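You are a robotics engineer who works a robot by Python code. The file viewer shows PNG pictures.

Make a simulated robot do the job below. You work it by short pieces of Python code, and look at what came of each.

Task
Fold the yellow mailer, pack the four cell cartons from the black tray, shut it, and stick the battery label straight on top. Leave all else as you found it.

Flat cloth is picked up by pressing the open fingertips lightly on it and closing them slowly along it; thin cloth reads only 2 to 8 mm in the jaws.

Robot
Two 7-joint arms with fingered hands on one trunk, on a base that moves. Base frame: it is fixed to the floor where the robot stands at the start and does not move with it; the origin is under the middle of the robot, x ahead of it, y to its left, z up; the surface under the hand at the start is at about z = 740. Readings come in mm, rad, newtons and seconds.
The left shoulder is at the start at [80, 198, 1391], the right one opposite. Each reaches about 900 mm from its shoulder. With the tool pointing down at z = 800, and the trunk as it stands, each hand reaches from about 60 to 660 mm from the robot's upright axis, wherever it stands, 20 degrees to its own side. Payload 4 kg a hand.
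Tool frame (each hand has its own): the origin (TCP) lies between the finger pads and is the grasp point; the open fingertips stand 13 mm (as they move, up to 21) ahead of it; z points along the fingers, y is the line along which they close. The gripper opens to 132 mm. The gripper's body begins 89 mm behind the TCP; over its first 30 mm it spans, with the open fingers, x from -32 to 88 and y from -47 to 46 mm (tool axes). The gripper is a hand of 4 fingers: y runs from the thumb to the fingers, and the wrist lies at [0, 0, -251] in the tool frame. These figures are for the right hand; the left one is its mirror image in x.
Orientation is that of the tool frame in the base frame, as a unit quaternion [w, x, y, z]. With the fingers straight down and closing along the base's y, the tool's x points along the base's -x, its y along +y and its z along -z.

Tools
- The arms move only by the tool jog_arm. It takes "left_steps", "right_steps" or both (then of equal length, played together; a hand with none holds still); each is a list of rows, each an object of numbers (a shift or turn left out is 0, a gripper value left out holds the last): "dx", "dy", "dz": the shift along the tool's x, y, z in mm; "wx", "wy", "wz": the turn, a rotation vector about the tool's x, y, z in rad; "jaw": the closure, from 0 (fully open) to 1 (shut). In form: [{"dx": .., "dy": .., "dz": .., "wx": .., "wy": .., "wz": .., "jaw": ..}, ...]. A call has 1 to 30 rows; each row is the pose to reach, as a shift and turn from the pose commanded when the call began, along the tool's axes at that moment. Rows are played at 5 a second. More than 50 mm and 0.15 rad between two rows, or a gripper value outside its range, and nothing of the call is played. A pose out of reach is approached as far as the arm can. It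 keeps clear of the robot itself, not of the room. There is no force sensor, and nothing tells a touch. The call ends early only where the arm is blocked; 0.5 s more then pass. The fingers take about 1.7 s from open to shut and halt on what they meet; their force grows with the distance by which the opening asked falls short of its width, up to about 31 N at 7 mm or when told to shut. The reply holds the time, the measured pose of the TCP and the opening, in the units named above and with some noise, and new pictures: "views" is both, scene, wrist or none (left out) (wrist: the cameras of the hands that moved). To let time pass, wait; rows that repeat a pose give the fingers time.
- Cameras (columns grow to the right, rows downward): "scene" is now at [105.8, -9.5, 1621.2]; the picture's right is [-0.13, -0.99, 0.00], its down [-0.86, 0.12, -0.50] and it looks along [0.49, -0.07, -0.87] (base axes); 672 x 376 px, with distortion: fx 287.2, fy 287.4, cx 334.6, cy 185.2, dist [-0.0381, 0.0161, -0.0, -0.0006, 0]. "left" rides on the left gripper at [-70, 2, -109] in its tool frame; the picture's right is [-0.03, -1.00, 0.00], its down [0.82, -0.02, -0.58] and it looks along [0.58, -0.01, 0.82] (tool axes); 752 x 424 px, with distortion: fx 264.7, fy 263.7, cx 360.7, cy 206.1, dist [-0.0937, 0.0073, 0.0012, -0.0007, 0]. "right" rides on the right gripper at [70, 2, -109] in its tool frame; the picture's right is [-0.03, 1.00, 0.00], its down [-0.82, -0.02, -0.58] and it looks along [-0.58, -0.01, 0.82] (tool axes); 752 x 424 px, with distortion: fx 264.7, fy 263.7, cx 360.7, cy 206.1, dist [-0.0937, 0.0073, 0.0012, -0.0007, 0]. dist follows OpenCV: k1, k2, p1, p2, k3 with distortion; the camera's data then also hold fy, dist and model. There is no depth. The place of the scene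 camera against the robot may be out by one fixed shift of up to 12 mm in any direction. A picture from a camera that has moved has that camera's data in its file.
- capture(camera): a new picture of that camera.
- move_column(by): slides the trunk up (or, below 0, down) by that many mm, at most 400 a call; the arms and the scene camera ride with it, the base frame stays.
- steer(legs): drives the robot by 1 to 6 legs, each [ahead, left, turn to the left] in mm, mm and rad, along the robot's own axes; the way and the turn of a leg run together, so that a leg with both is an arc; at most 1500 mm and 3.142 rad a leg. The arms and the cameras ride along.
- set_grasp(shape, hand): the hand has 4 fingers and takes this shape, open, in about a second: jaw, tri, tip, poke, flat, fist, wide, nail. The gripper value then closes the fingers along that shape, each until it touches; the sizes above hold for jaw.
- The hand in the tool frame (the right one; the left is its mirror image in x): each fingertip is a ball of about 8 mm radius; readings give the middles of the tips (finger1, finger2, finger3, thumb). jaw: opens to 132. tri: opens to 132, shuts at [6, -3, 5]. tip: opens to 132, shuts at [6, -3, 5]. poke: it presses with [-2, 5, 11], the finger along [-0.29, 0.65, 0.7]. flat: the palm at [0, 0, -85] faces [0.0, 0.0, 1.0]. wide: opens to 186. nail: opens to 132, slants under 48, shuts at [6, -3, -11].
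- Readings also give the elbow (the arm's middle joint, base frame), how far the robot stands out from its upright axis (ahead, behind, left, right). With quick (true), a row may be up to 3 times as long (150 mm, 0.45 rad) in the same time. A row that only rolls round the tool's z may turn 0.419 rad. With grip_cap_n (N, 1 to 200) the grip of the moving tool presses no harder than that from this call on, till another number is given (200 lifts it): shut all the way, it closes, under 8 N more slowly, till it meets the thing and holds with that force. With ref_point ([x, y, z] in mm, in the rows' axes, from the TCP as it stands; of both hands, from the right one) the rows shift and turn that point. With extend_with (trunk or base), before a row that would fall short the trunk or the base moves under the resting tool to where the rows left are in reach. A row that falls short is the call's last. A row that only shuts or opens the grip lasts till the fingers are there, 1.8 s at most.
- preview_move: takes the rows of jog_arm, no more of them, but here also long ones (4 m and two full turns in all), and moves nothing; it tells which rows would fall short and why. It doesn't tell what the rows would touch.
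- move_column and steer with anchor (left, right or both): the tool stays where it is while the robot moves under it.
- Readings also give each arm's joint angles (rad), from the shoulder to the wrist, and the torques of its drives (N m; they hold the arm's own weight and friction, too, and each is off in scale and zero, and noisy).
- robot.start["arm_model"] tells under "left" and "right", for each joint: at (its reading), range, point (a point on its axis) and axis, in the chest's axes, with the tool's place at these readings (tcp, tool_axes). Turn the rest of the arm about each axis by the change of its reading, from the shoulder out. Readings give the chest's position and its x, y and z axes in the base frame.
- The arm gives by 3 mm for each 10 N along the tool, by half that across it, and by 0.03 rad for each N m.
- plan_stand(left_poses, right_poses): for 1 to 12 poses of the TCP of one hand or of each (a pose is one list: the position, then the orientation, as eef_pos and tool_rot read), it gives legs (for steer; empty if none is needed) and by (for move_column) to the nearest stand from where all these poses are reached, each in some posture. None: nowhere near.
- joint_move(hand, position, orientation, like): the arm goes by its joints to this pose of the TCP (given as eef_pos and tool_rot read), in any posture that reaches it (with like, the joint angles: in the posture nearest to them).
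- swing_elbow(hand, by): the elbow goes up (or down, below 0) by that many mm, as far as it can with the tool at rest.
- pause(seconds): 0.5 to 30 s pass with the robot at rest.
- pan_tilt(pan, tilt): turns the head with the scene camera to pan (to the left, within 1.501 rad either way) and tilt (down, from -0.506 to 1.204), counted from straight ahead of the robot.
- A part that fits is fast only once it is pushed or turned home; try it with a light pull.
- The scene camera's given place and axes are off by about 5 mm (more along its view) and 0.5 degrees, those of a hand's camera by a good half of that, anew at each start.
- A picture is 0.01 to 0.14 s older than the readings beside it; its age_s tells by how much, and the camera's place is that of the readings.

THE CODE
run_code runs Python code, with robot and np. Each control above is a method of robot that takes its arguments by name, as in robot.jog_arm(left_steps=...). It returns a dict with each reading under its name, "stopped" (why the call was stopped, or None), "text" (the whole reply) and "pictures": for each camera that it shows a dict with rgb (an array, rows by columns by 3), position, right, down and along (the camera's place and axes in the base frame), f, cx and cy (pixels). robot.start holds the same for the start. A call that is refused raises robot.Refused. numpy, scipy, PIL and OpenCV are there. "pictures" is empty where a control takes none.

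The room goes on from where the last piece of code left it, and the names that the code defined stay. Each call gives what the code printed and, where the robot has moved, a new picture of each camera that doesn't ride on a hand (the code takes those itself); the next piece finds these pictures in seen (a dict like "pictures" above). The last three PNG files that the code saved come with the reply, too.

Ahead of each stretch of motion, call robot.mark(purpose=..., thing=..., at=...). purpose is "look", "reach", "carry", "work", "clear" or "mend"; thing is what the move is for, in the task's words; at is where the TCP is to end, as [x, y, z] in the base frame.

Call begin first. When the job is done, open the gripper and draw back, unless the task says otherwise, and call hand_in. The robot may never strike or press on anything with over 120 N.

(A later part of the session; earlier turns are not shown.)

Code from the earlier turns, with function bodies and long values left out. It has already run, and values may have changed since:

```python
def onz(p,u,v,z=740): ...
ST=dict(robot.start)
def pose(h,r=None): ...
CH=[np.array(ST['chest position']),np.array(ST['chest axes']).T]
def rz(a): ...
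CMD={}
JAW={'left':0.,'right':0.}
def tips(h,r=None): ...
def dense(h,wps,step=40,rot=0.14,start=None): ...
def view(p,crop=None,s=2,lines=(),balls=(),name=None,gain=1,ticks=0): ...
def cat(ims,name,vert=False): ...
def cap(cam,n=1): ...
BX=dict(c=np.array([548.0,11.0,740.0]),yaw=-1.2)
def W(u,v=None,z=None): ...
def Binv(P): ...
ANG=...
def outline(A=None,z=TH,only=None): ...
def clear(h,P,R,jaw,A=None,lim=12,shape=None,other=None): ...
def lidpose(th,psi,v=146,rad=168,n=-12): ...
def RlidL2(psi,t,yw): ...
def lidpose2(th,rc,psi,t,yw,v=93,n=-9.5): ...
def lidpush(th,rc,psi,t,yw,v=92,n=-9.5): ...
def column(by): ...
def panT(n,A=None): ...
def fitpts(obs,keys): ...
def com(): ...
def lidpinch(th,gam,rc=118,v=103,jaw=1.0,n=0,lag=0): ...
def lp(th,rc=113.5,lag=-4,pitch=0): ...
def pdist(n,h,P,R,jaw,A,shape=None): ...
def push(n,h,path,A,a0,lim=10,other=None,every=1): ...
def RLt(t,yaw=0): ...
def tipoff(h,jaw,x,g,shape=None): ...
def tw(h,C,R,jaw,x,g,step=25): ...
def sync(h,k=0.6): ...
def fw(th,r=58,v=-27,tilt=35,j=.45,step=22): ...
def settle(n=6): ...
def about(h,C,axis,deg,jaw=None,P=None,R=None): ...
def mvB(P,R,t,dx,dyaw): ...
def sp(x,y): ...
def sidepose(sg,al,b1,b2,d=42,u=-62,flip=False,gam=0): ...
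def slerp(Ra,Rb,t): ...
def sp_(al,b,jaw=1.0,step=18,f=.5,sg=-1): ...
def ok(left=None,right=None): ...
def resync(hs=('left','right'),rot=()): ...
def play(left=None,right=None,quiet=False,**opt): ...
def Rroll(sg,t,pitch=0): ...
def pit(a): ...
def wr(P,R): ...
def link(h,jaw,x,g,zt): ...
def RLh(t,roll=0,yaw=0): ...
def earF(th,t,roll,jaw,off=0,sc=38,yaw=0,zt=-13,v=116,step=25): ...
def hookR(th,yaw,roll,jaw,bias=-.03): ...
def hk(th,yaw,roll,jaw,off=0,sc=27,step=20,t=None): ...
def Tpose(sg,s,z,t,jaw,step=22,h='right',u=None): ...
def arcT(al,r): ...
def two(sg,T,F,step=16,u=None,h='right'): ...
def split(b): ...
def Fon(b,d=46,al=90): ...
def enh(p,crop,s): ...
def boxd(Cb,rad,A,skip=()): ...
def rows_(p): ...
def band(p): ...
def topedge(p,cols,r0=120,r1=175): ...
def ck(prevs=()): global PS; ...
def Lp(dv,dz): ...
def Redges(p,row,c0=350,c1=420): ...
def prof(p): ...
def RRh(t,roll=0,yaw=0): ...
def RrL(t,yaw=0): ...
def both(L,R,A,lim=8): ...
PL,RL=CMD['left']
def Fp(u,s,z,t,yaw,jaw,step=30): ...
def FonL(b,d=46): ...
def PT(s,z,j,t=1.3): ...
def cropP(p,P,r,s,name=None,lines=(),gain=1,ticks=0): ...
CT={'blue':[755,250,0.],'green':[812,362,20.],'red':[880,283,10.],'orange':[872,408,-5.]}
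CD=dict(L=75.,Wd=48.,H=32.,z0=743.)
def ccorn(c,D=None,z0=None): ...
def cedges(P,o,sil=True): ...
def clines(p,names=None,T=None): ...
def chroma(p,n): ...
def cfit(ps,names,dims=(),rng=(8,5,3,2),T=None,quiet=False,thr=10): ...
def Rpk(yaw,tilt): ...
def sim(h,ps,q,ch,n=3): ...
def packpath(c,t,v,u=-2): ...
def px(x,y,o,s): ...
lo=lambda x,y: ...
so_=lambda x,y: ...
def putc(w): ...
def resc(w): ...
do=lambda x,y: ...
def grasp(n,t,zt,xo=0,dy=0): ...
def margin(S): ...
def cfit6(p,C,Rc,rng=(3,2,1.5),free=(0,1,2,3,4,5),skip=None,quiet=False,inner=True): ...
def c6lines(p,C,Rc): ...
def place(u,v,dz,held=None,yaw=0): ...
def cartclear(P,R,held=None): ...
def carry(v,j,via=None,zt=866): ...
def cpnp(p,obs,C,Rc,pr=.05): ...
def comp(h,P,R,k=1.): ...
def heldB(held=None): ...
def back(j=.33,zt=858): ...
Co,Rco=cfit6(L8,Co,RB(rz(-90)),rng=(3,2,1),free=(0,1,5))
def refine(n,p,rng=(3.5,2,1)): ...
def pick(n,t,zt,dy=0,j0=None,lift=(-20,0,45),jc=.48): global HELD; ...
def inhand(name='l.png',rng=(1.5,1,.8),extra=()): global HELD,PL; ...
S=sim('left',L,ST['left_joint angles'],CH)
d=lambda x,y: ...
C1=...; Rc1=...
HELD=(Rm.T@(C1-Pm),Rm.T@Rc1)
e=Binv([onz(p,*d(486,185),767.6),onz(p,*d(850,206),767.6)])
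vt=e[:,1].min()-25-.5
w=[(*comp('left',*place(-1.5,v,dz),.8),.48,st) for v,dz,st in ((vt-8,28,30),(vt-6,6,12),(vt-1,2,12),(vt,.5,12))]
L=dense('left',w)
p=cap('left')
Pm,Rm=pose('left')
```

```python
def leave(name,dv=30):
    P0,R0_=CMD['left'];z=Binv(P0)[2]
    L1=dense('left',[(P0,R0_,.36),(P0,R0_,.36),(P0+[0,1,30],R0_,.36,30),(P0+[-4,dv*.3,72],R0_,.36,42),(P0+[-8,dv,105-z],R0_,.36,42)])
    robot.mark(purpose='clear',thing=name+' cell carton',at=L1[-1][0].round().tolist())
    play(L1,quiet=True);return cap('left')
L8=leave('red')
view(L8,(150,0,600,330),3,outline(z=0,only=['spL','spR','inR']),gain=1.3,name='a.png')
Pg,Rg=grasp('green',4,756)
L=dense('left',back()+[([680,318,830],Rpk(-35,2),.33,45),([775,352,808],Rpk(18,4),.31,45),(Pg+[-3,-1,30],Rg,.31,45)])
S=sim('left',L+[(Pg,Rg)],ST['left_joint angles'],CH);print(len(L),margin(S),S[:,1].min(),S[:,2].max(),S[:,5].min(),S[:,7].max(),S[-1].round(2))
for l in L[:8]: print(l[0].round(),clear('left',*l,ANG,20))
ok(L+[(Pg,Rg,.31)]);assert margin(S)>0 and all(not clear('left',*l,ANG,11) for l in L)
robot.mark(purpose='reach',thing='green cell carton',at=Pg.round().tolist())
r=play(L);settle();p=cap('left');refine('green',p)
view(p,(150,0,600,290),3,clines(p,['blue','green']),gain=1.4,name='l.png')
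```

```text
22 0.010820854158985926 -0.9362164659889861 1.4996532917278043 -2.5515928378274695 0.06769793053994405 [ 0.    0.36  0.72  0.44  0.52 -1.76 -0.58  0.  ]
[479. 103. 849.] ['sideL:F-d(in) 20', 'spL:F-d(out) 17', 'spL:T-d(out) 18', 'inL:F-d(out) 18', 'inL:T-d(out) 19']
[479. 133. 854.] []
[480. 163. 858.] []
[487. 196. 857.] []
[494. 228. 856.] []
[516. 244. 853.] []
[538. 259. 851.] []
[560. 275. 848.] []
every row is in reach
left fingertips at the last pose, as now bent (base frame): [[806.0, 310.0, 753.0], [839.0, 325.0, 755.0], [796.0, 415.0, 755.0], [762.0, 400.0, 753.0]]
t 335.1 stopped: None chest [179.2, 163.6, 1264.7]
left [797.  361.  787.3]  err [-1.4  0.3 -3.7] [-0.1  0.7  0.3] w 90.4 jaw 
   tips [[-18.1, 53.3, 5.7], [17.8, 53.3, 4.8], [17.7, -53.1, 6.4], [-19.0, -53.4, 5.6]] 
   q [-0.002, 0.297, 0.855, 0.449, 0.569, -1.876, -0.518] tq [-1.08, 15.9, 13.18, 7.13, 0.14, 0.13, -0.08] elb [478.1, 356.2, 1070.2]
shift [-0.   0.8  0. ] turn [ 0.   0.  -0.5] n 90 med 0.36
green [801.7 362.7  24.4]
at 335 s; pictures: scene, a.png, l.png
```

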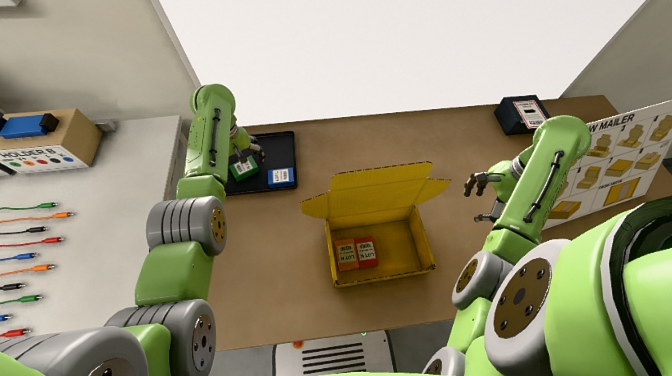

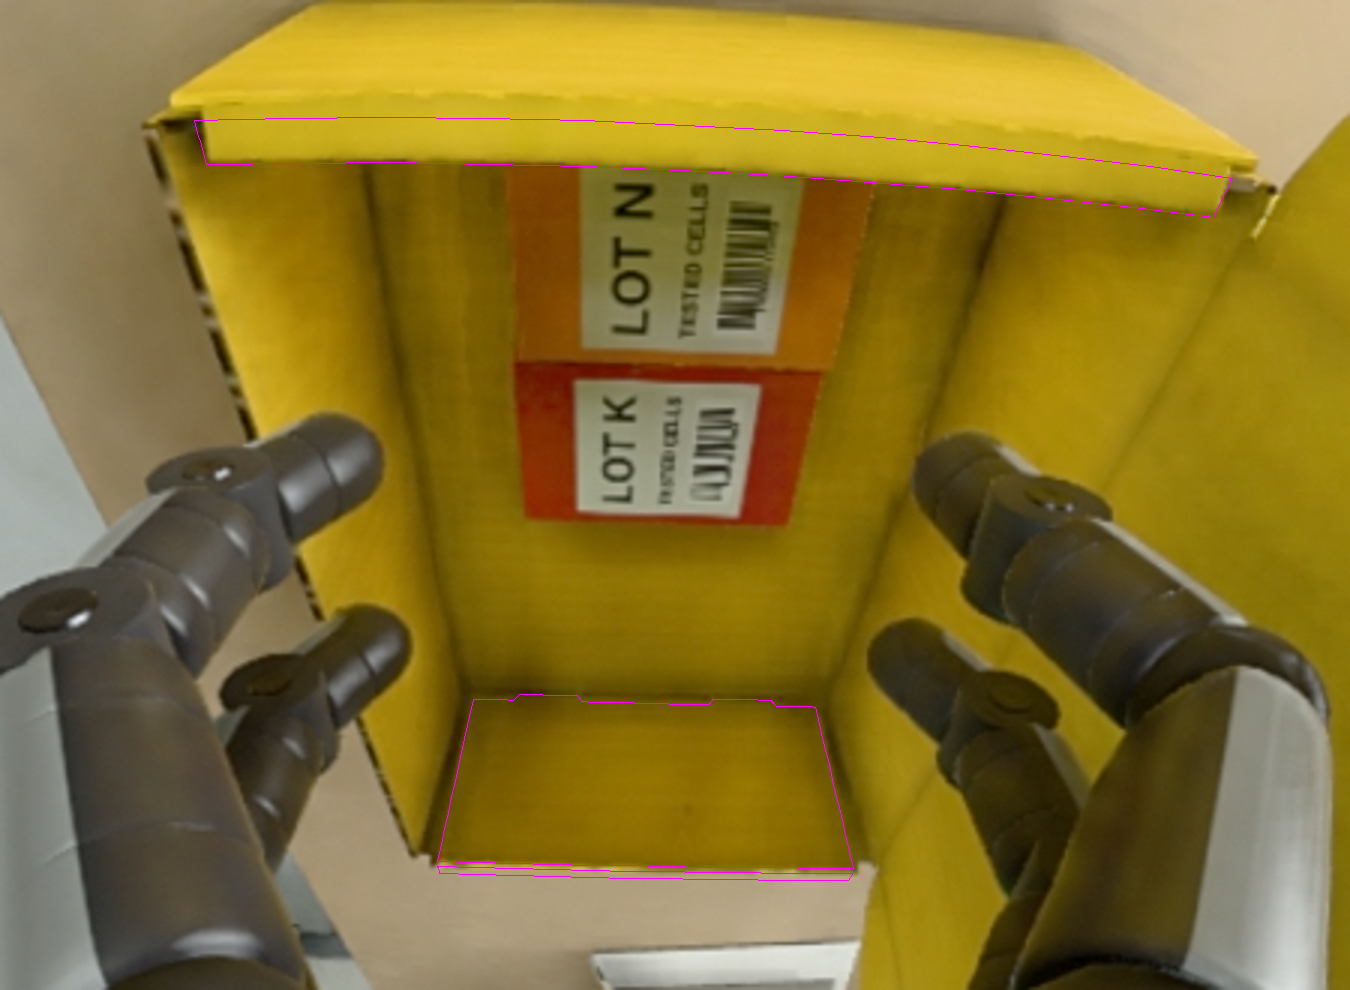

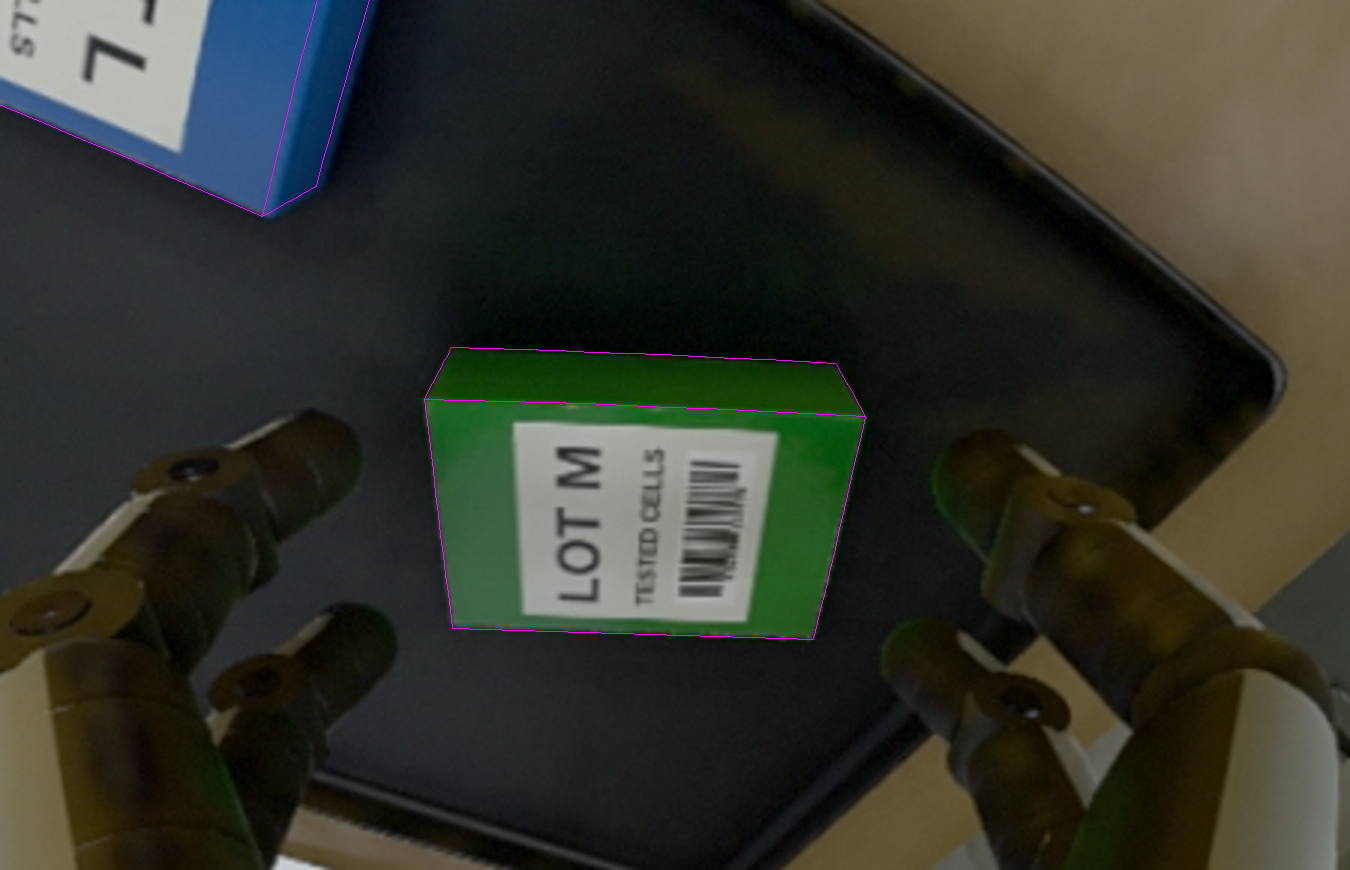

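```python
d=lambda x,y:px(x,y,(150,0),3)
print('red edges',Binv([onz(L8,*d(*a),767.6) for a in ((516,361),(823,372),(526,518),(788,526))]).round(1))
print('walls',Binv([onz(L8,*d(700,175),817.3),onz(L8,*d(640,868),817.3),onz(L8,*d(640,699),742.8)]).round(1))
pick('green',4,756.5,lift=(-20,-8,48))
HELD[0][1]=np.array(ST['left_fingertips'])[:,1].mean()
L=carry(-30,.48,[([730,332,822],Rpk(-15,4),.48,45)])
S=sim('left',L,ST['left_joint angles'],CH);print(len(L),margin(S),S[:,1].min(),S[:,2].max(),S[:,5].min(),S[:,7].max())
ok(L);assert margin(S)>-.02 and all(not clear('left',*l,ANG,12) for l in L)
r=play(L);settle();p=PL=cap('left');Pm,Rm=pose('left');print(heldB())
view(p,(150,0,600,330),3,outline(z=0,only=['spL','spR','inR'])+c6lines(p,Pm+Rm@HELD[0],Rm@HELD[1]),gain=1.4,name='l.png')
```

```text
red edges [[-39.   54.5  27.6]
 [ 33.8  54.6  27.6]
 [-39.5   5.4  27.6]
 [ 34.1   5.4  27.6]]
walls [[  -4.1  114.    77.3]
 [  -2.7 -111.5   77.3]
 [  -2.4 -113.1    2.8]]
t 337.9 stopped: None chest [179.2, 163.6, 1264.7]
left [802.9 361.8 762.3]  err [ 0.2 -0.5 -2.9] [-0.2  0.7  0.7] w 71.0 jaw 
   tips [[-18.3, 42.2, 5.2], [17.3, 42.0, 5.4], [17.9, -43.7, 5.7], [-19.7, -44.5, 5.3]] 
   q [0.003, 0.337, 0.759, 0.443, 0.524, -1.775, -0.578] tq [-0.73, 16.02, 13.69, 7.14, 0.13, 0.12, -0.07] elb [480.5, 356.5, 1062.9]
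[[804.3 316.  755.9]
 [836.5 331.  758.2]
 [801.2 409.1 757.8]
 [766.8 394.1 755.6]]
t 339.0 stopped: None chest [178.1, 164.7, 1264.0]
left [782.5 354.2 811.8]  err [-0.2 -0.1 -1.4] [-0.2  0.4  0.7] w 70.5 jaw 
   tips [[-18.3, 42.2, 5.2], [17.3, 42.0, 5.4], [17.9, -43.7, 5.7], [-18.9, -43.9, 5.2]] 
   q [-0.014, 0.176, 0.972, 0.543, 0.625, -1.984, -0.463] tq [-0.52, 14.83, 13.76, 7.3, 0.22, 0.04, -0.05] elb [454.0, 355.1, 1064.6]
24 0.0017492529482928953 -0.9458622283576416 1.5259947389653628 -2.583059556426968 0.0406223601955171
every row is in reach
left fingertips at the last pose, as now bent (base frame): [[447.0, -3.0, 839.0], [448.0, -39.0, 842.0], [534.0, -37.0, 841.0], [533.0, 0.0, 838.0]]
t 344.5 stopped: None chest [178.1, 163.4, 1262.3]
left [489.7 -18.5 843.1]  err [ 3.9 -0.8  0.5] [0.  0.6 0.4] w 70.5 jaw 
   tips [[-18.3, 42.2, 5.2], [17.3, 42.0, 5.4], [17.9, -43.7, 5.7], [-18.9, -43.9, 5.2]] 
   q [-0.986, -0.222, 1.264, 0.805, 0.853, -2.248, -1.3] tq [-0.36, 10.59, 13.19, 7.63, 0.12, 0.24, -0.11] elb [326.5, 254.1, 1047.7]
(array([ -5.2, -30.8,  95.7]), array([-0.6,  0. ,  0.4]))
at 344 s; pictures: scene, l.png
```

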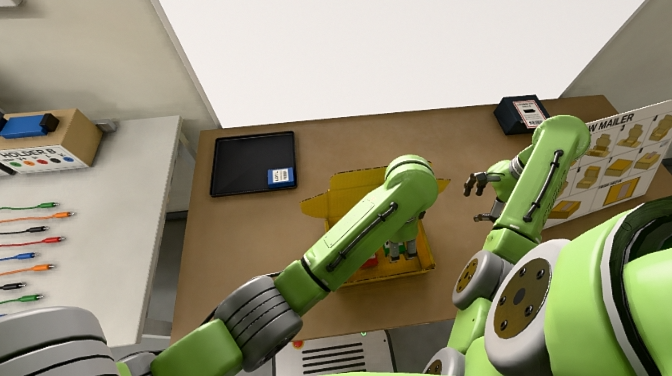

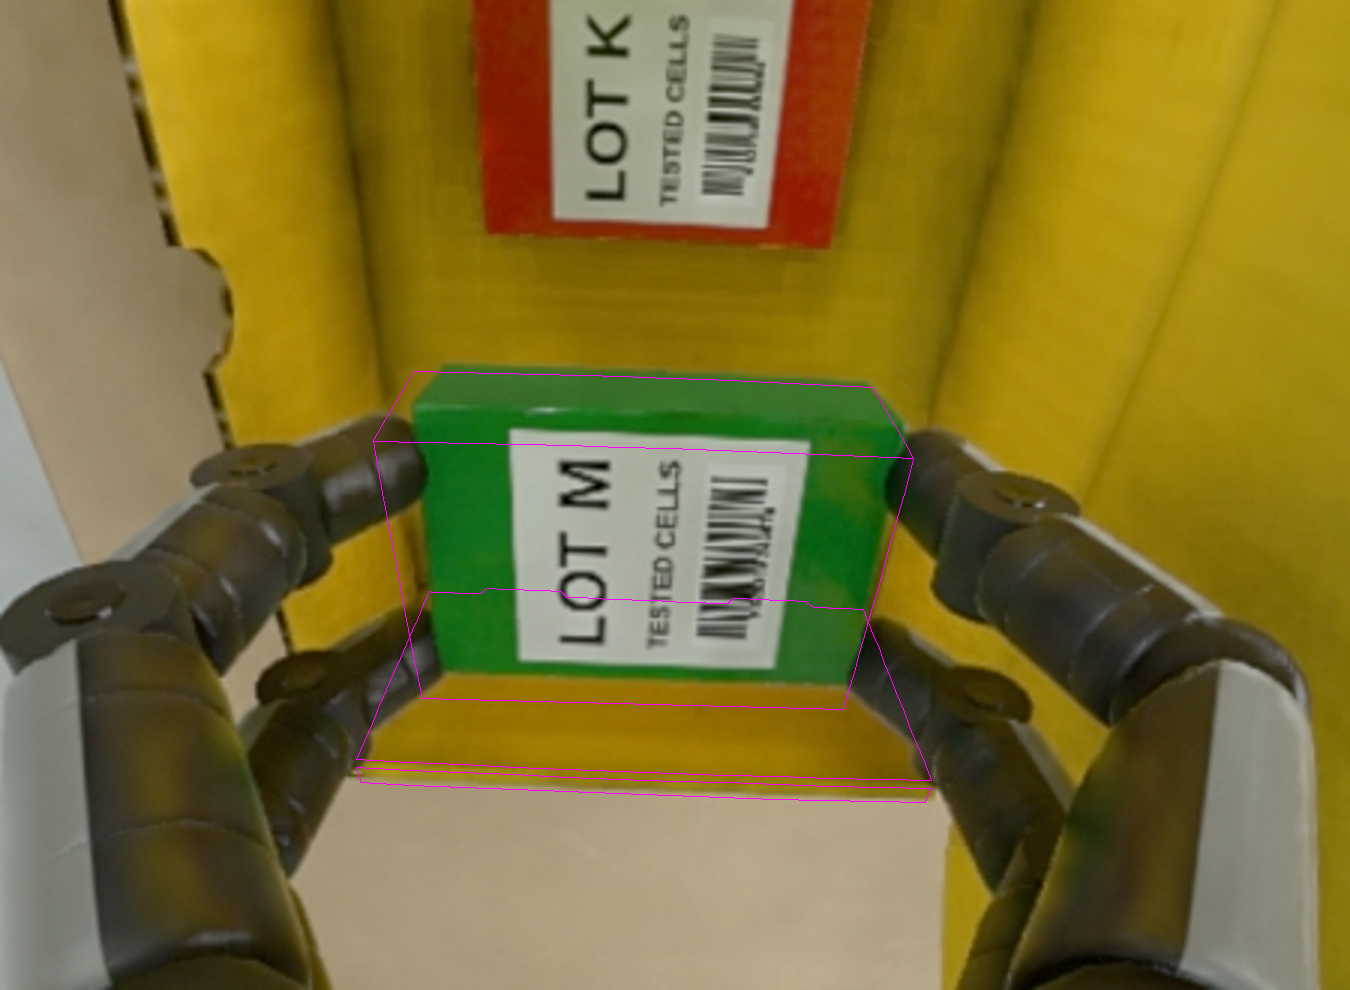

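```python
C1,Rc1=cpnp(p,[(0,d(440,365)),(3,d(869,381)),(4,d(412,405)),(7,d(905,425)),(5,d(440,672)),(6,d(843,686))],Pm+Rm@(HELD[0]+[0,-2,10]),Rm@HELD[1],pr=.15)
HELD=(Rm.T@(C1-Pm),Rm.T@Rc1);print(HELD[0],heldB())
e=Binv([onz(p,*d(488,234),767.6),onz(p,*d(830,249),767.6)]);print(e.round(1))
p2=cap('left');cat([view(p,(250,100,480,260),4,c6lines(p,C1,Rc1),gain=1.4),view(p2,(250,100,480,260),4,gain=1.4)],'l.png')
```

```text
pnp [ 0.  -1.1  0.7] [-6.4  0.1 -0.5] 1.4
[-0.131 -2.866 16.694] (array([ -3.2, -32.6,  86.4]), array([-0.7, -6.4, -0.1]))
[[-39.5   2.5  27.6]
 [ 33.7   2.7  27.6]]
at 344 s; pictures: l.png
```

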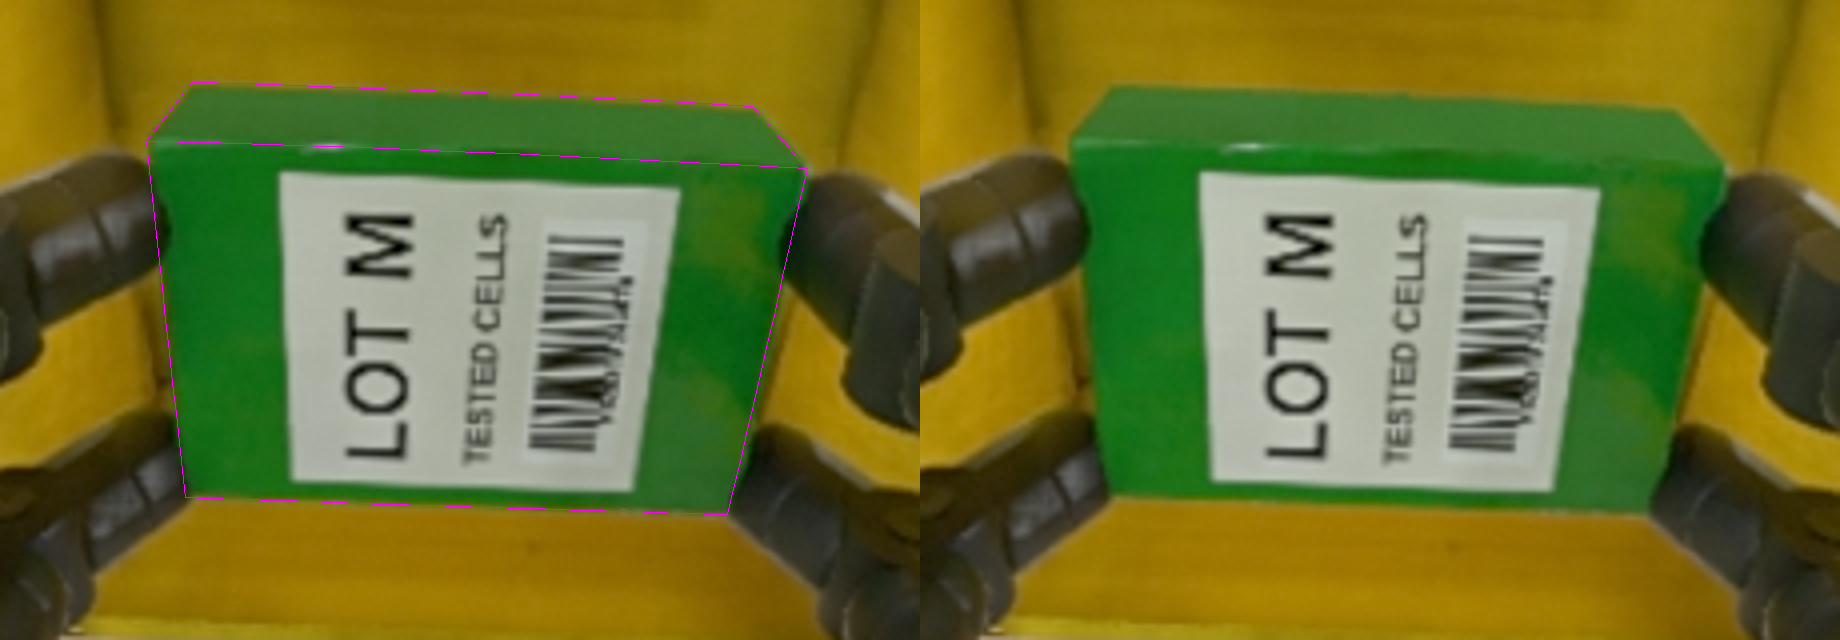

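```python
vt=e[:,1].min()-25-.8
w=[(*comp('left',*place(-2.5,v,dz),.8),.48,st) for v,dz,st in ((vt-8,28,25),(vt-6,6,12),(vt-2,2,12),(vt,.5,12))]
L=dense('left',w);ok(L);print(clear('left',*L[-1][:2],.36,ANG,12))
robot.mark(purpose='carry',thing='green cell carton',at=L[-1][0].round().tolist())
r=play(L);settle();print(heldB())
p=cap('left');Pm,Rm=pose('left')
view(p,(150,0,600,290),3,c6lines(p,Pm+Rm@HELD[0],Rm@HELD[1]),gain=1.4,name='l.png')
```

```text
every row is in reach
left fingertips at the last pose, as now bent (base frame): [[447.0, 5.0, 770.0], [448.0, -31.0, 768.0], [534.0, -29.0, 769.0], [533.0, 8.0, 770.0]]
['front:F-m(in) 7']
t 346.8 stopped: None chest [178.3, 163.1, 1262.3]
left [489.7 -12.7 774.2]  err [ 2.7 -2.3  2.2] [-0.5  0.4  0.6] w 70.4 jaw 
   tips [[-18.3, 42.2, 5.2], [17.3, 42.0, 5.4], [17.9, -43.7, 5.7], [-18.9, -43.9, 5.2]] 
   q [-1.016, -0.124, 1.07, 0.735, 0.707, -2.115, -1.356] tq [-0.62, 11.72, 12.76, 7.07, 0.1, -0.04, -0.04] elb [328.5, 245.7, 1030.5]
(array([ -3. , -25.1,  17.5]), array([ 0. , -0.5,  0.3]))
at 347 s; pictures: scene, l.png
```

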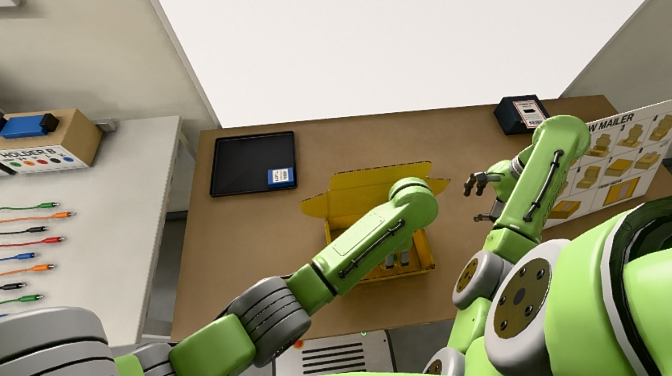

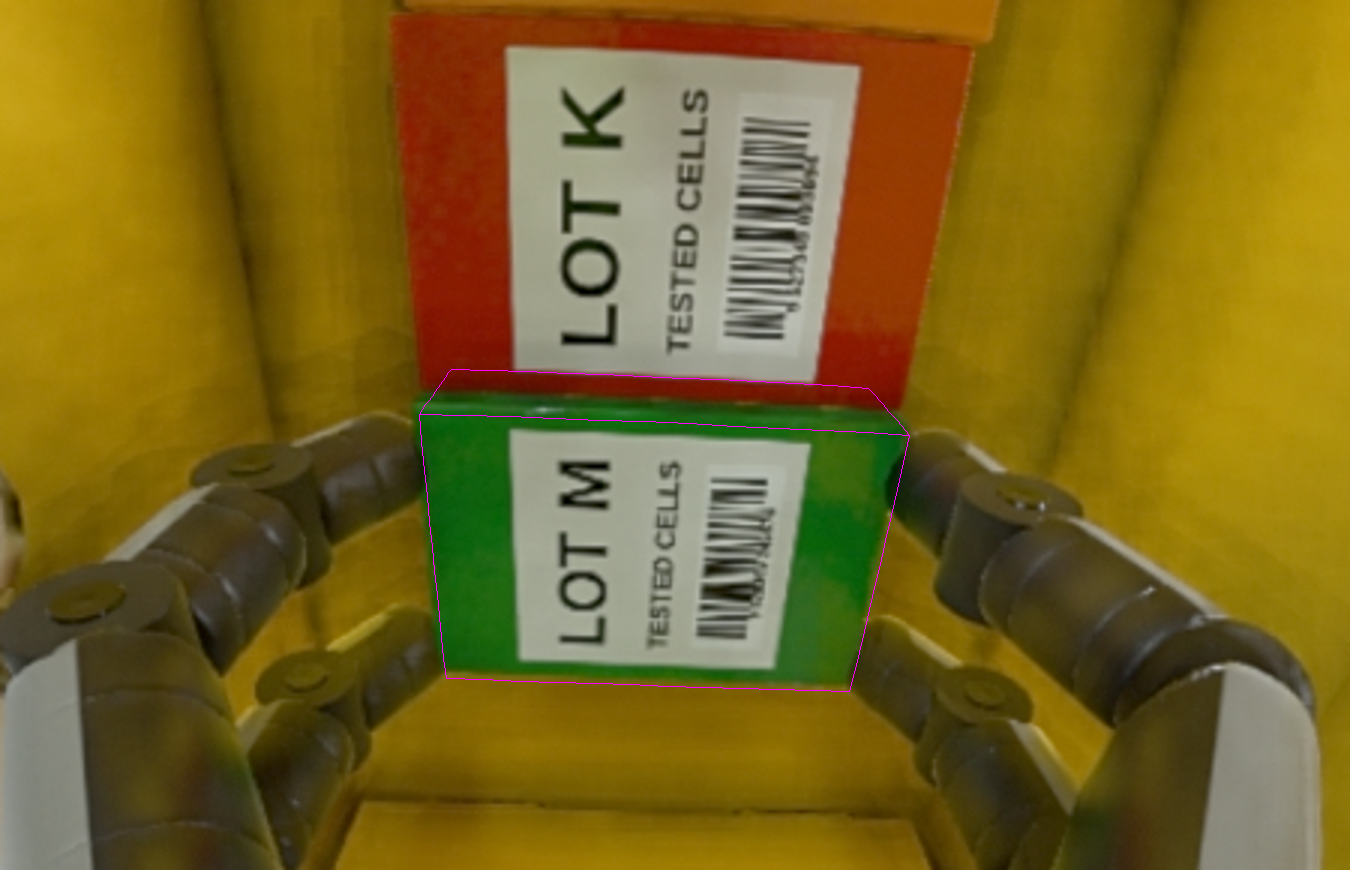

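```python
P0,R0_=CMD['left']
robot.mark(purpose='carry',thing='green cell carton',at=(P0+[0,1,-3]).round().tolist())
play([(P0+[0,1,-3],R0_,.48)],quiet=True)
L8=leave('green',50)
view(L8,(150,0,600,330),3,outline(z=0,only=['spL','spR','inR']),gain=1.3,name='a.png')
Pg,Rg=grasp('blue',0,761.8,dy=1)
L=dense('left',[(W(-12,85,116),Rpk(BX['yaw']-90,0),.34,45)]+back()+[([660,275,830],Rpk(-45,0),.33,45),([735,254,808],Rpk(-6,0),.32,45),(Pg+[-2,0,28],Rg,.32,45)])
S=sim('left',L+[(Pg,Rg)],ST['left_joint angles'],CH);print(len(L),margin(S),S[:,1].min(),S[:,2].max(),S[:,5].min(),S[:,7].max(),S[-1].round(2))
for l in L: 
    c=clear('left',*l,ANG,20)
    if c: print(l[0].round(),c)
ok(L+[(Pg,Rg,.31)]);assert margin(S)>-.03 and all(not clear('left',*l,ANG,11) for l in L)
robot.mark(purpose='reach',thing='blue cell carton',at=Pg.round().tolist())
r=play(L);settle();p=cap('left');refine('blue',p)
view(p,(150,0,600,290),3,clines(p,['blue']),gain=1.6,name='l.png')
```

```text
20 0.00029324298649580083 -0.9461988681576976 1.5059357407845217 -2.559860395792256 0.07274211629611013 [-0.21  0.2   0.87  0.51  0.63 -1.93 -0.73  0.  ]
every row is in reach
left fingertips at the last pose, as now bent (base frame): [[734.0, 201.0, 761.0], [770.0, 201.0, 760.0], [770.0, 301.0, 760.0], [733.0, 301.0, 761.0]]
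t 354.8 stopped: None chest [180.0, 162.3, 1263.3]
left [749.7 252.2 793. ]  err [ 0.   1.6 -1.8] [0.  0.6 0.7] w 89.2 jaw 
   tips [[-18.7, 52.5, 4.8], [18.2, 51.9, 6.3], [16.9, -51.7, 5.7], [-18.5, -53.3, 5.3]] 
   q [-0.204, 0.169, 0.998, 0.457, 0.665, -1.998, -0.684] tq [-1.22, 14.08, 13.49, 7.15, 0.12, 0.12, -0.07] elb [448.9, 318.9, 1067.1]
shift [-0.3  1.   0. ] turn [0. 0. 0.] n 90 med 0.32
blue [751.4 250.6  -0.2]
at 355 s; pictures: scene, a.png, l.png
```

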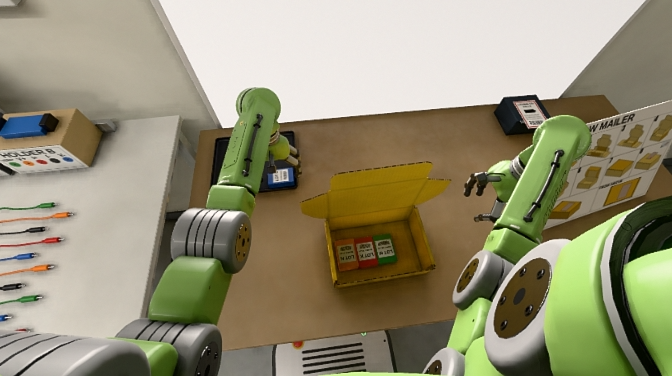

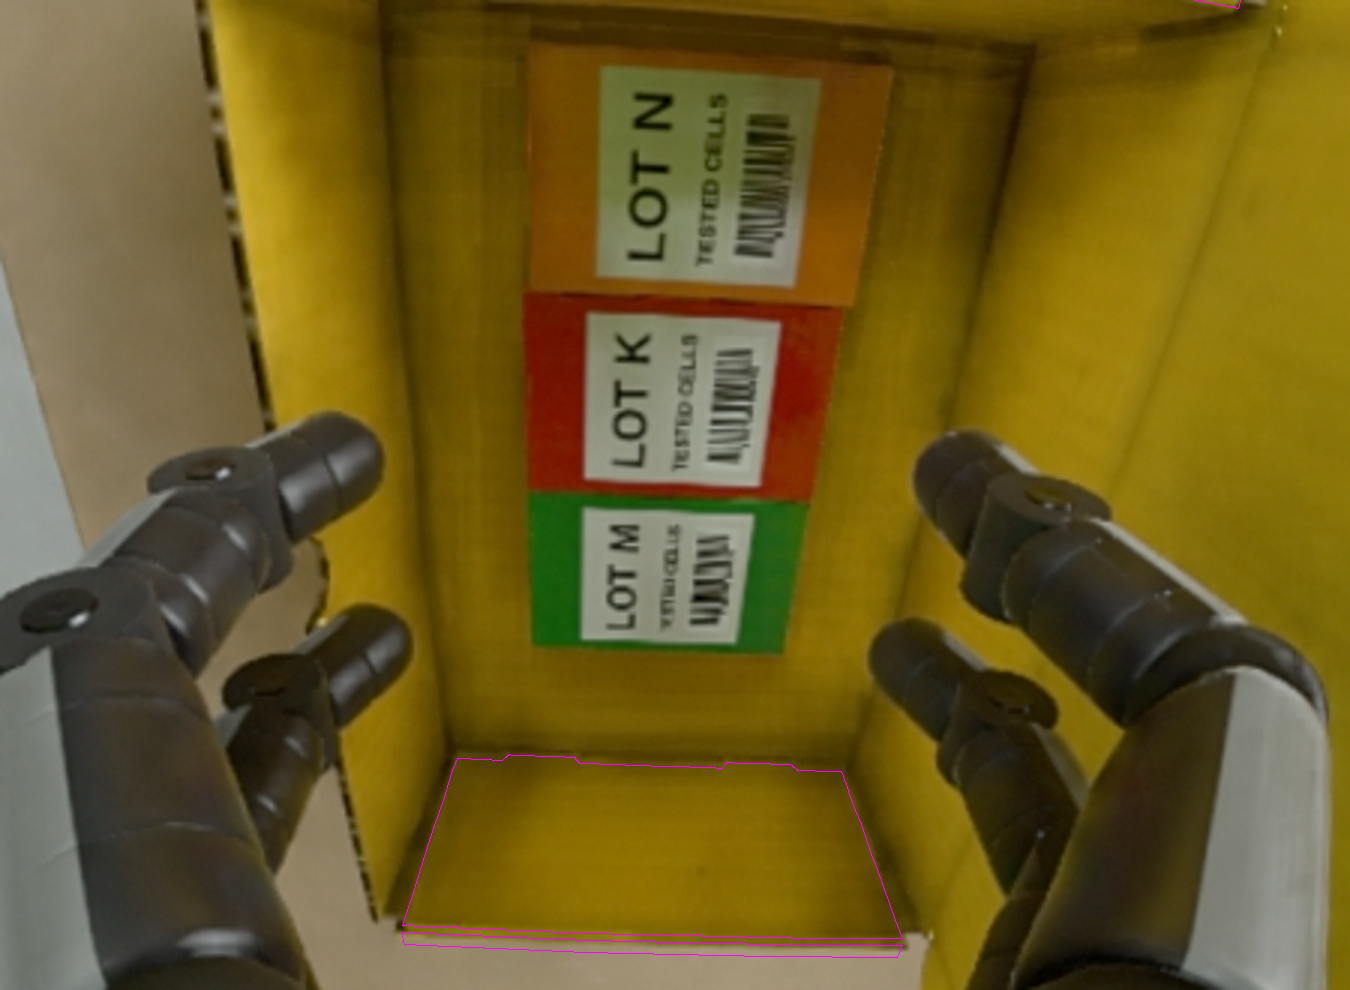

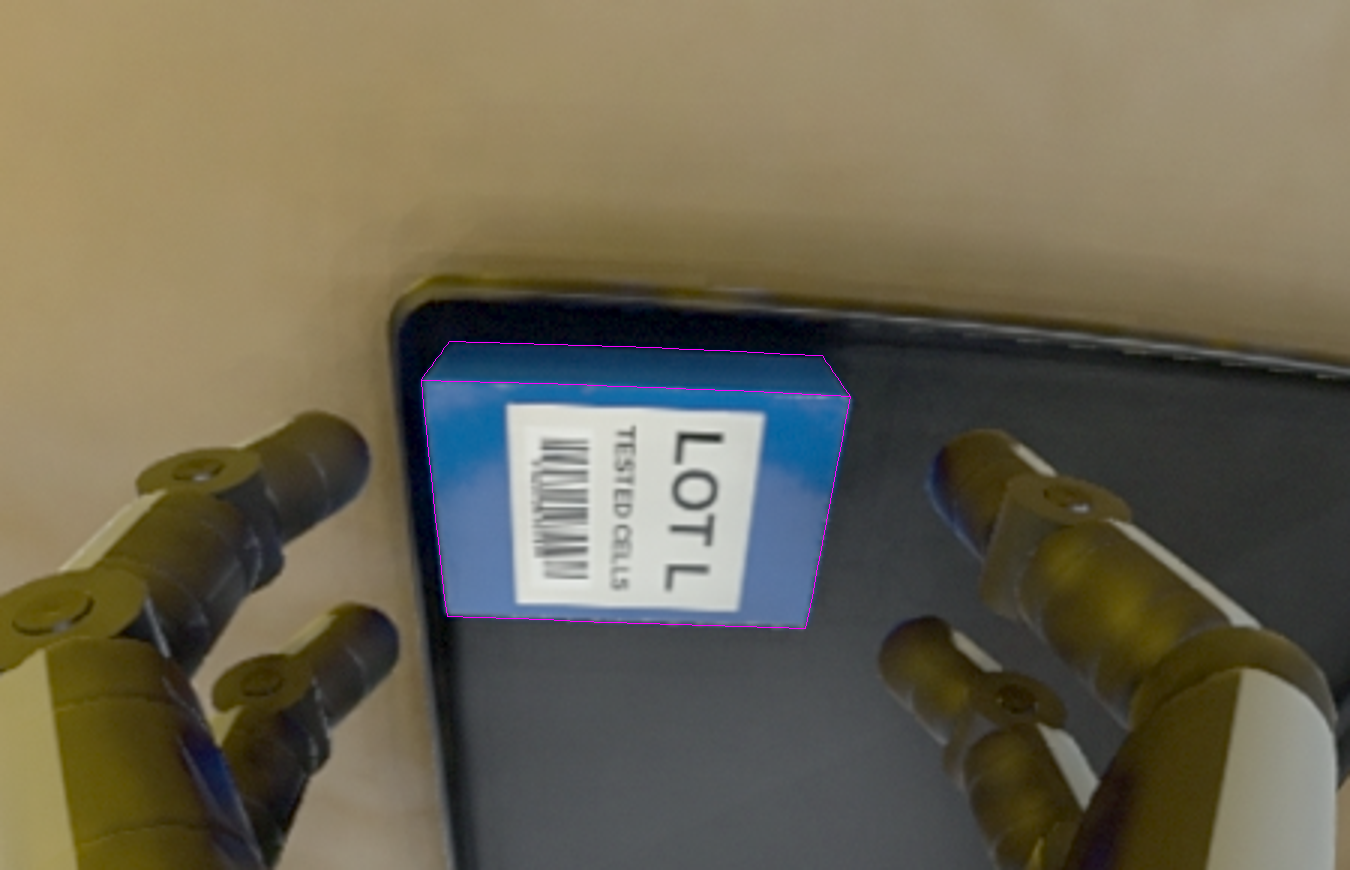

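```python
d=lambda x,y:px(x,y,(150,0),3)
print('row',Binv([onz(L8,*d(*a),767.6) for a in ((532,42),(890,65),(533,647),(783,655))]).round(1),'walls',Binv([onz(L8,*d(700,14),742.8),onz(L8,*d(650,763),742.8)]).round(1))
def G(dy,z,j):
    return (*comp('left',*grasp('blue',0,z,dy=dy)),j,30)
L=dense('left',[G(2,771,.32),G(3,764,.32),G(9,763,.35),G(14,761,.38),G(15,757.5,.38),G(15,757.5,.38),G(15,757.5,.5),G(15,757.5,.56),G(15,757.5,.56),G(15,757.5,.56),G(15,757.5,.56)])
robot.mark(purpose='reach',thing='blue cell carton',at=L[-1][0].round().tolist())
play(L,grip_cap_n=26);Pm,Rm=pose('left');print(tips('left').round(1))
C=np.array([*CT['blue'][:2],CD['z0']+CD['H']/2]);o=Rm.T@(C-Pm);o[1]=np.array(ST['left_fingertips'])[:,1].mean()-1.5;HELD=(o,Rm.T@rz(CT['blue'][2]))
p=cap('left');I1=view(p,(220,60,510,270),3.3,c6lines(p,Pm+Rm@HELD[0],Rm@HELD[1]),gain=1.5)
Pc,Rc=CMD['left']
L=dense('left',[(Pc+[0,0,10],Rc,.56),(Pc+[-2,1,28],Rc,.56),(Pc+[-22,6,52],Rpk(-8,0),.56,36)])
robot.mark(purpose='carry',thing='blue cell carton',at=W(-2,-73,25).round().tolist())
play(L);p=cap('left');Pm,Rm=pose('left');cat([I1,view(p,(220,60,510,270),3.3,c6lines(p,Pm+Rm@HELD[0],Rm@HELD[1]),gain=1.5)],'l.png')
```

```text
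row [[-37.3 102.9  27.6]
 [ 34.9 103.4  27.6]
 [-39.1 -45.4  27.6]
 [ 34.2 -44.7  27.6]] walls [[  -2.7  112.     2.8]
 [  -0.3 -113.7    2.8]]
t 357.3 stopped: None chest [177.1, 164.3, 1264.2]
left [752.1 262.8 766.5]  err [ 0.7 -1.2  2.2] [-0.7  0.5  0.3] w 67.0 jaw 
   tips [[-17.7, 42.6, 5.1], [17.8, 43.4, 4.8], [18.3, -39.9, 4.8], [-19.2, -40.9, 5.2]] 
   q [-0.175, 0.178, 0.922, 0.475, 0.628, -1.906, -0.78] tq [0.51, 9.96, 9.59, 4.52, -0.95, -0.48, 0.01] elb [451.0, 325.9, 1054.5]
[[733.9 220.4 761.9]
 [769.4 219.1 762.3]
 [770.9 302.4 761.3]
 [733.4 303.9 760.8]]
t 358.5 stopped: None chest [180.5, 163.5, 1264.2]
left [730.7 272.4 816.5]  err [1.3 2.4 0.2] [0.  0.6 0.3] w 67.1 jaw 
   tips [[-17.7, 42.6, 5.1], [17.8, 43.4, 4.8], [18.3, -39.9, 4.8], [-19.2, -40.9, 5.2]] 
   q [-0.173, 0.023, 1.152, 0.529, 0.731, -2.115, -0.792] tq [-0.76, 13.27, 13.56, 7.21, 0.28, -0.02, -0.01] elb [427.9, 331.7, 1063.3]
at 359 s; pictures: scene, l.png
```

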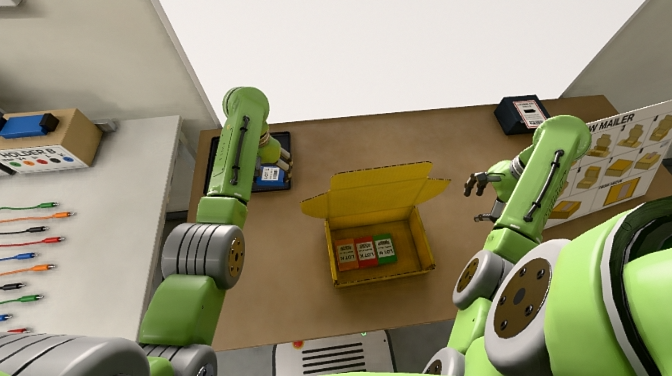

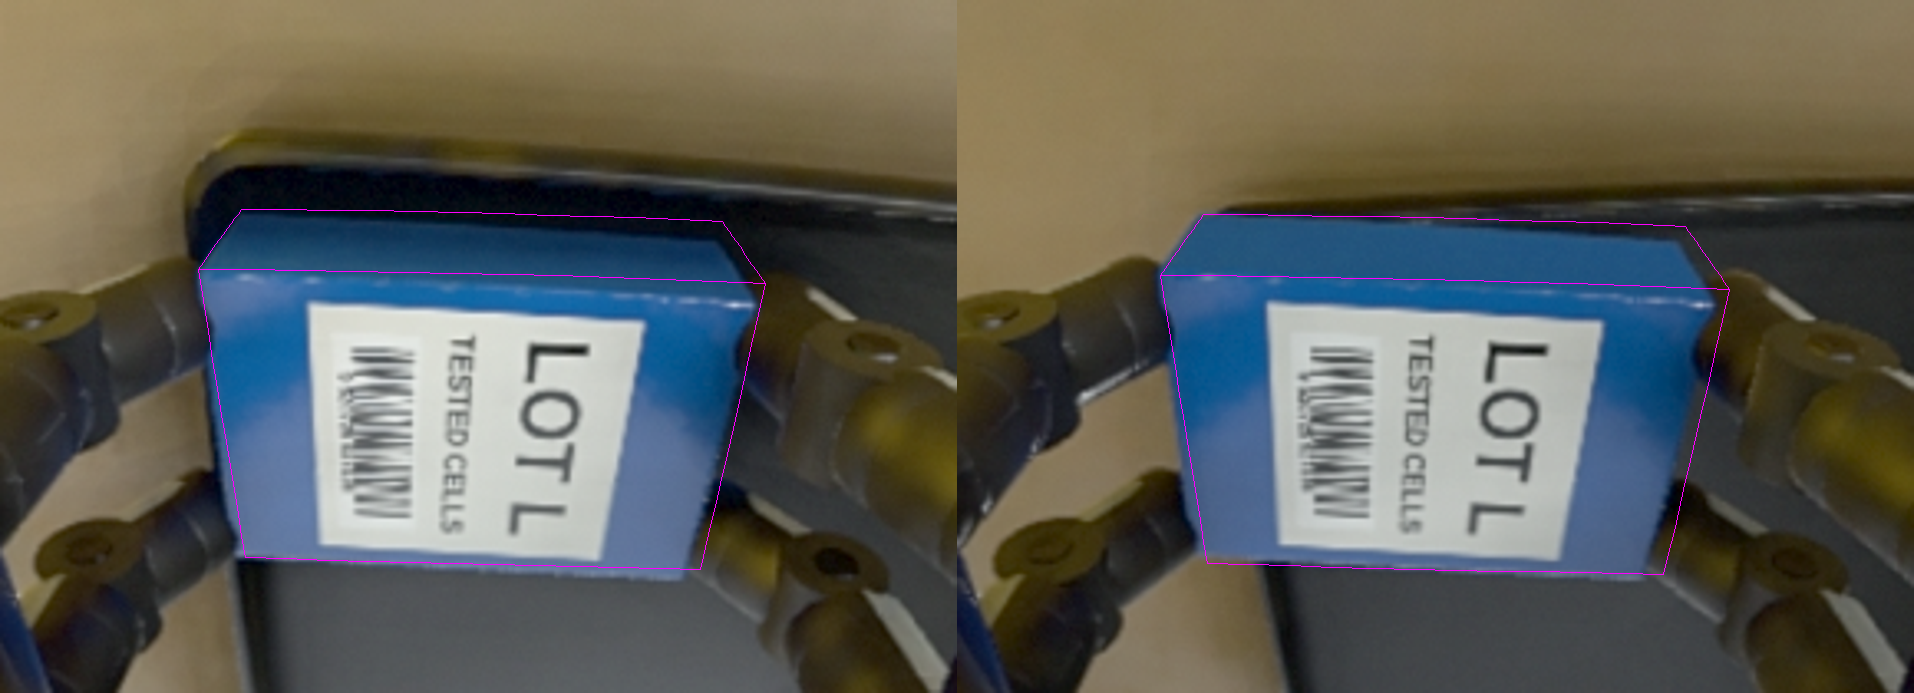

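```python
d=lambda x,y:px(x-957,y,(220,60),3.3)
C1,Rc1=cpnp(p,[(0,d(1197,215)),(3,d(1678,241)),(4,d(1159,273)),(7,d(1716,303)),(5,d(1198,553)),(6,d(1646,579))],Pm+Rm@HELD[0],Rm@HELD[1],pr=.3)
HELD=(Rm.T@(C1-Pm),Rm.T@Rc1);print(HELD[0])
L=carry(-76,.56)
S=sim('left',L,ST['left_joint angles'],CH);print(len(L),margin(S),S[:,1].min(),S[:,2].max(),S[:,5].min(),S[:,7].max())
for l in L[-6:]: print(l[0].round(),clear('left',*l,ANG,18,other=(*CMD['right'],.6)),np.array(cartclear(*l[:2])))
ok(L);assert margin(S)>-.03 and all(not clear('left',*l,ANG,12,other=(*CMD['right'],.6)) for l in L)
r=play(L);settle();p=PL=cap('left');Pm,Rm=pose('left');print(heldB())
view(p,(150,0,600,330),3,outline(z=0,only=['spL','spR','inR'])+c6lines(p,Pm+Rm@HELD[0],Rm@HELD[1]),gain=1.4,name='l.png')
```

```text
pnp [ 1.2 -1.7 -1.7] [ 0.6  0.6 -1.6] 1.4
[ 0.826  1.314 13.446]
21 -0.05991653948660758 -1.007827381025169 1.5993895642867966 -2.510516475137404 0.050009115482410806
[482. 123. 865.] [] [ 84. 135.  98.]
[485.  83. 864.] [] [44. 94. 98.]
[486.  47. 860.] [] [ 8. 58. 94.]
[487.  11. 856.] [] [-29.  21.  90.]
[488. -26. 852.] [] [-65. -15.  87.]
[489. -62. 849.] [] [-101.  -51.   83.]
every row is in reach
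left fingertips at the last pose, as now bent (base frame): [[449.0, -47.0, 847.0], [449.0, -83.0, 848.0], [533.0, -80.0, 845.0], [532.0, -43.0, 845.0]]
Traceback (most recent call last):
  File "code258", line 7, in <module>
    ok(L);assert margin(S)>-.03 and all(not clear('left',*l,ANG,12,other=(*CMD['right'],.6)) for l in L)
                 ^^^^^^^^^^^^^^^^^^^^^^^^^^^^^^^^^^^^^^^^^^^^^^^^^^^^^^^^^^^^^^^^^^^^^^^^^^^^^^^^^^^^^^^
AssertionError
at 359 s; pictures: scene
```

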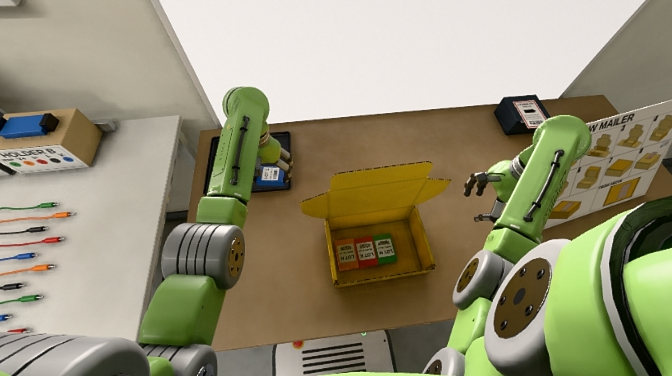

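```python
Pp,Rp=place(-6,-76,74)
L=dense('left',[([660,292,826],Rpk(-50,4),.56,45),([565,268,835],Rpk(-80,2),.56,38),([501,226,848],Rpk(-89,-1),.56,30),(W(-10,150,117),Rpk(BX['yaw']-90,0),.56,30),(W(-8,60,115),Rp,.56,42),(Pp,Rp,.56,38)])
S=sim('left',L,ST['left_joint angles'],CH);print(len(L),margin(S),S[:,1].min(),S[:,2].max(),S[:,5].min(),S[:,7].max())
for l,s_ in list(zip(L,S))[8:]: print(l[0].round(),s_[:4].round(2),clear('left',*l,ANG,18,other=(*CMD['right'],.6)),np.array(cartclear(*l[:2])))
ok(L);assert margin(S)>-.035 and all(not clear('left',*l,ANG,9,other=(*CMD['right'],.6)) for l in L)
r=play(L);settle();p=PL=cap('left');Pm,Rm=pose('left');print(heldB())
view(p,(150,0,600,330),3,outline(z=0,only=['spL','spR','inR'])+c6lines(p,Pm+Rm@HELD[0],Rm@HELD[1]),gain=1.4,name='l.png')
```

```text
23 -0.041206240743413336 -0.9710848282447904 1.5571365653682925 -2.4172860112259875 0.058889598320097464
[589. 274. 833.] [-0.22 -0.68  1.39  1.16] [] [224. 293.  65.]
[565. 268. 835.] [-0.26 -0.77  1.4   1.24] [] [222. 283.  68.]
[544. 254. 839.] [-0.33 -0.84  1.43  1.29] [] [211. 267.  73.]
[522. 240. 844.] [-0.42 -0.91  1.46  1.33] [] [199. 252.  77.]
[501. 226. 848.] [-0.51 -0.97  1.49  1.37] [] [186. 238.  81.]
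[495. 205. 851.] [-0.58 -0.96  1.51  1.33] [] [165. 217.  84.]
[489. 184. 854.] [-0.65 -0.94  1.53  1.29] [] [144. 196.  87.]
[484. 163. 857.] [-0.71 -0.91  1.55  1.25] [] [123. 175.  90.]
[485. 133. 856.] [-0.77 -0.82  1.56  1.14] [] [ 94. 145.  90.]
[486. 103. 856.] [-0.83 -0.71  1.55  1.03] [] [ 64. 114.  89.]
[487.  73. 855.] [-0.87 -0.59  1.52  0.93] [] [34. 84. 89.]
[488.  39. 852.] [-0.93 -0.44  1.46  0.83] [] [ 0. 50. 86.]
[489.   6. 849.] [-0.97 -0.29  1.38  0.74] [] [-34.  16.  83.]
[490. -28. 846.] [-1.01 -0.14  1.29  0.65] [] [-67. -17.  80.]
[492. -62. 843.] [-1.04  0.03  1.17  0.57] [] [-101.  -51.   77.]
every row is in reach
left fingertips at the last pose, as now bent (base frame): [[452.0, -47.0, 841.0], [452.0, -83.0, 842.0], [536.0, -80.0, 839.0], [535.0, -43.0, 838.0]]
Traceback (most recent call last):
  File "code259", line 5, in <module>
    ok(L);assert margin(S)>-.035 and all(not clear('left',*l,ANG,9,other=(*CMD['right'],.6)) for l in L)
                 ^^^^^^^^^^^^^^^^^^^^^^^^^^^^^^^^^^^^^^^^^^^^^^^^^^^^^^^^^^^^^^^^^^^^^^^^^^^^^^^^^^^^^^^
AssertionError
at 359 s; pictures: scene
```

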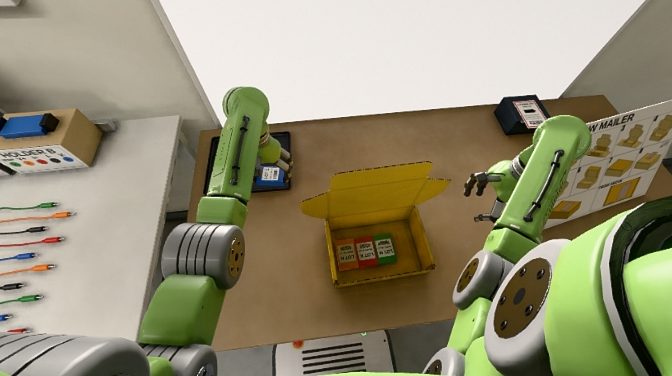

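```python
robot.mark(purpose='carry',thing='blue cell carton',at=W(-2,-72,28).round().tolist())
r=play(L);settle();p=PL=cap('left');Pm,Rm=pose('left');print(heldB())
view(p,(150,0,600,330),3,outline(z=0,only=['spL','spR','inR'])+c6lines(p,Pm+Rm@HELD[0],Rm@HELD[1]),gain=1.4,name='l.png')
```

```text
t 363.7 stopped: None chest [177.5, 161.4, 1263.2]
left [495.8 -63.8 845.9]  err [ 4.1 -2.   3.3] [0.3 0.9 0.4] w 67.0 jaw 
   tips [[-17.7, 42.6, 5.1], [17.8, 43.4, 4.8], [18.3, -39.9, 4.8], [-19.2, -40.9, 5.2]] 
   q [-1.033, 0.054, 1.196, 0.504, 0.808, -2.196, -1.276] tq [-0.33, 13.61, 14.22, 7.46, 0.11, 0.17, -0.09] elb [348.9, 207.2, 1080.4]
(array([ -2.1, -77.9,  92.5]), array([-0.9,  0.3,  0.4]))
at 364 s; pictures: scene, l.png
```

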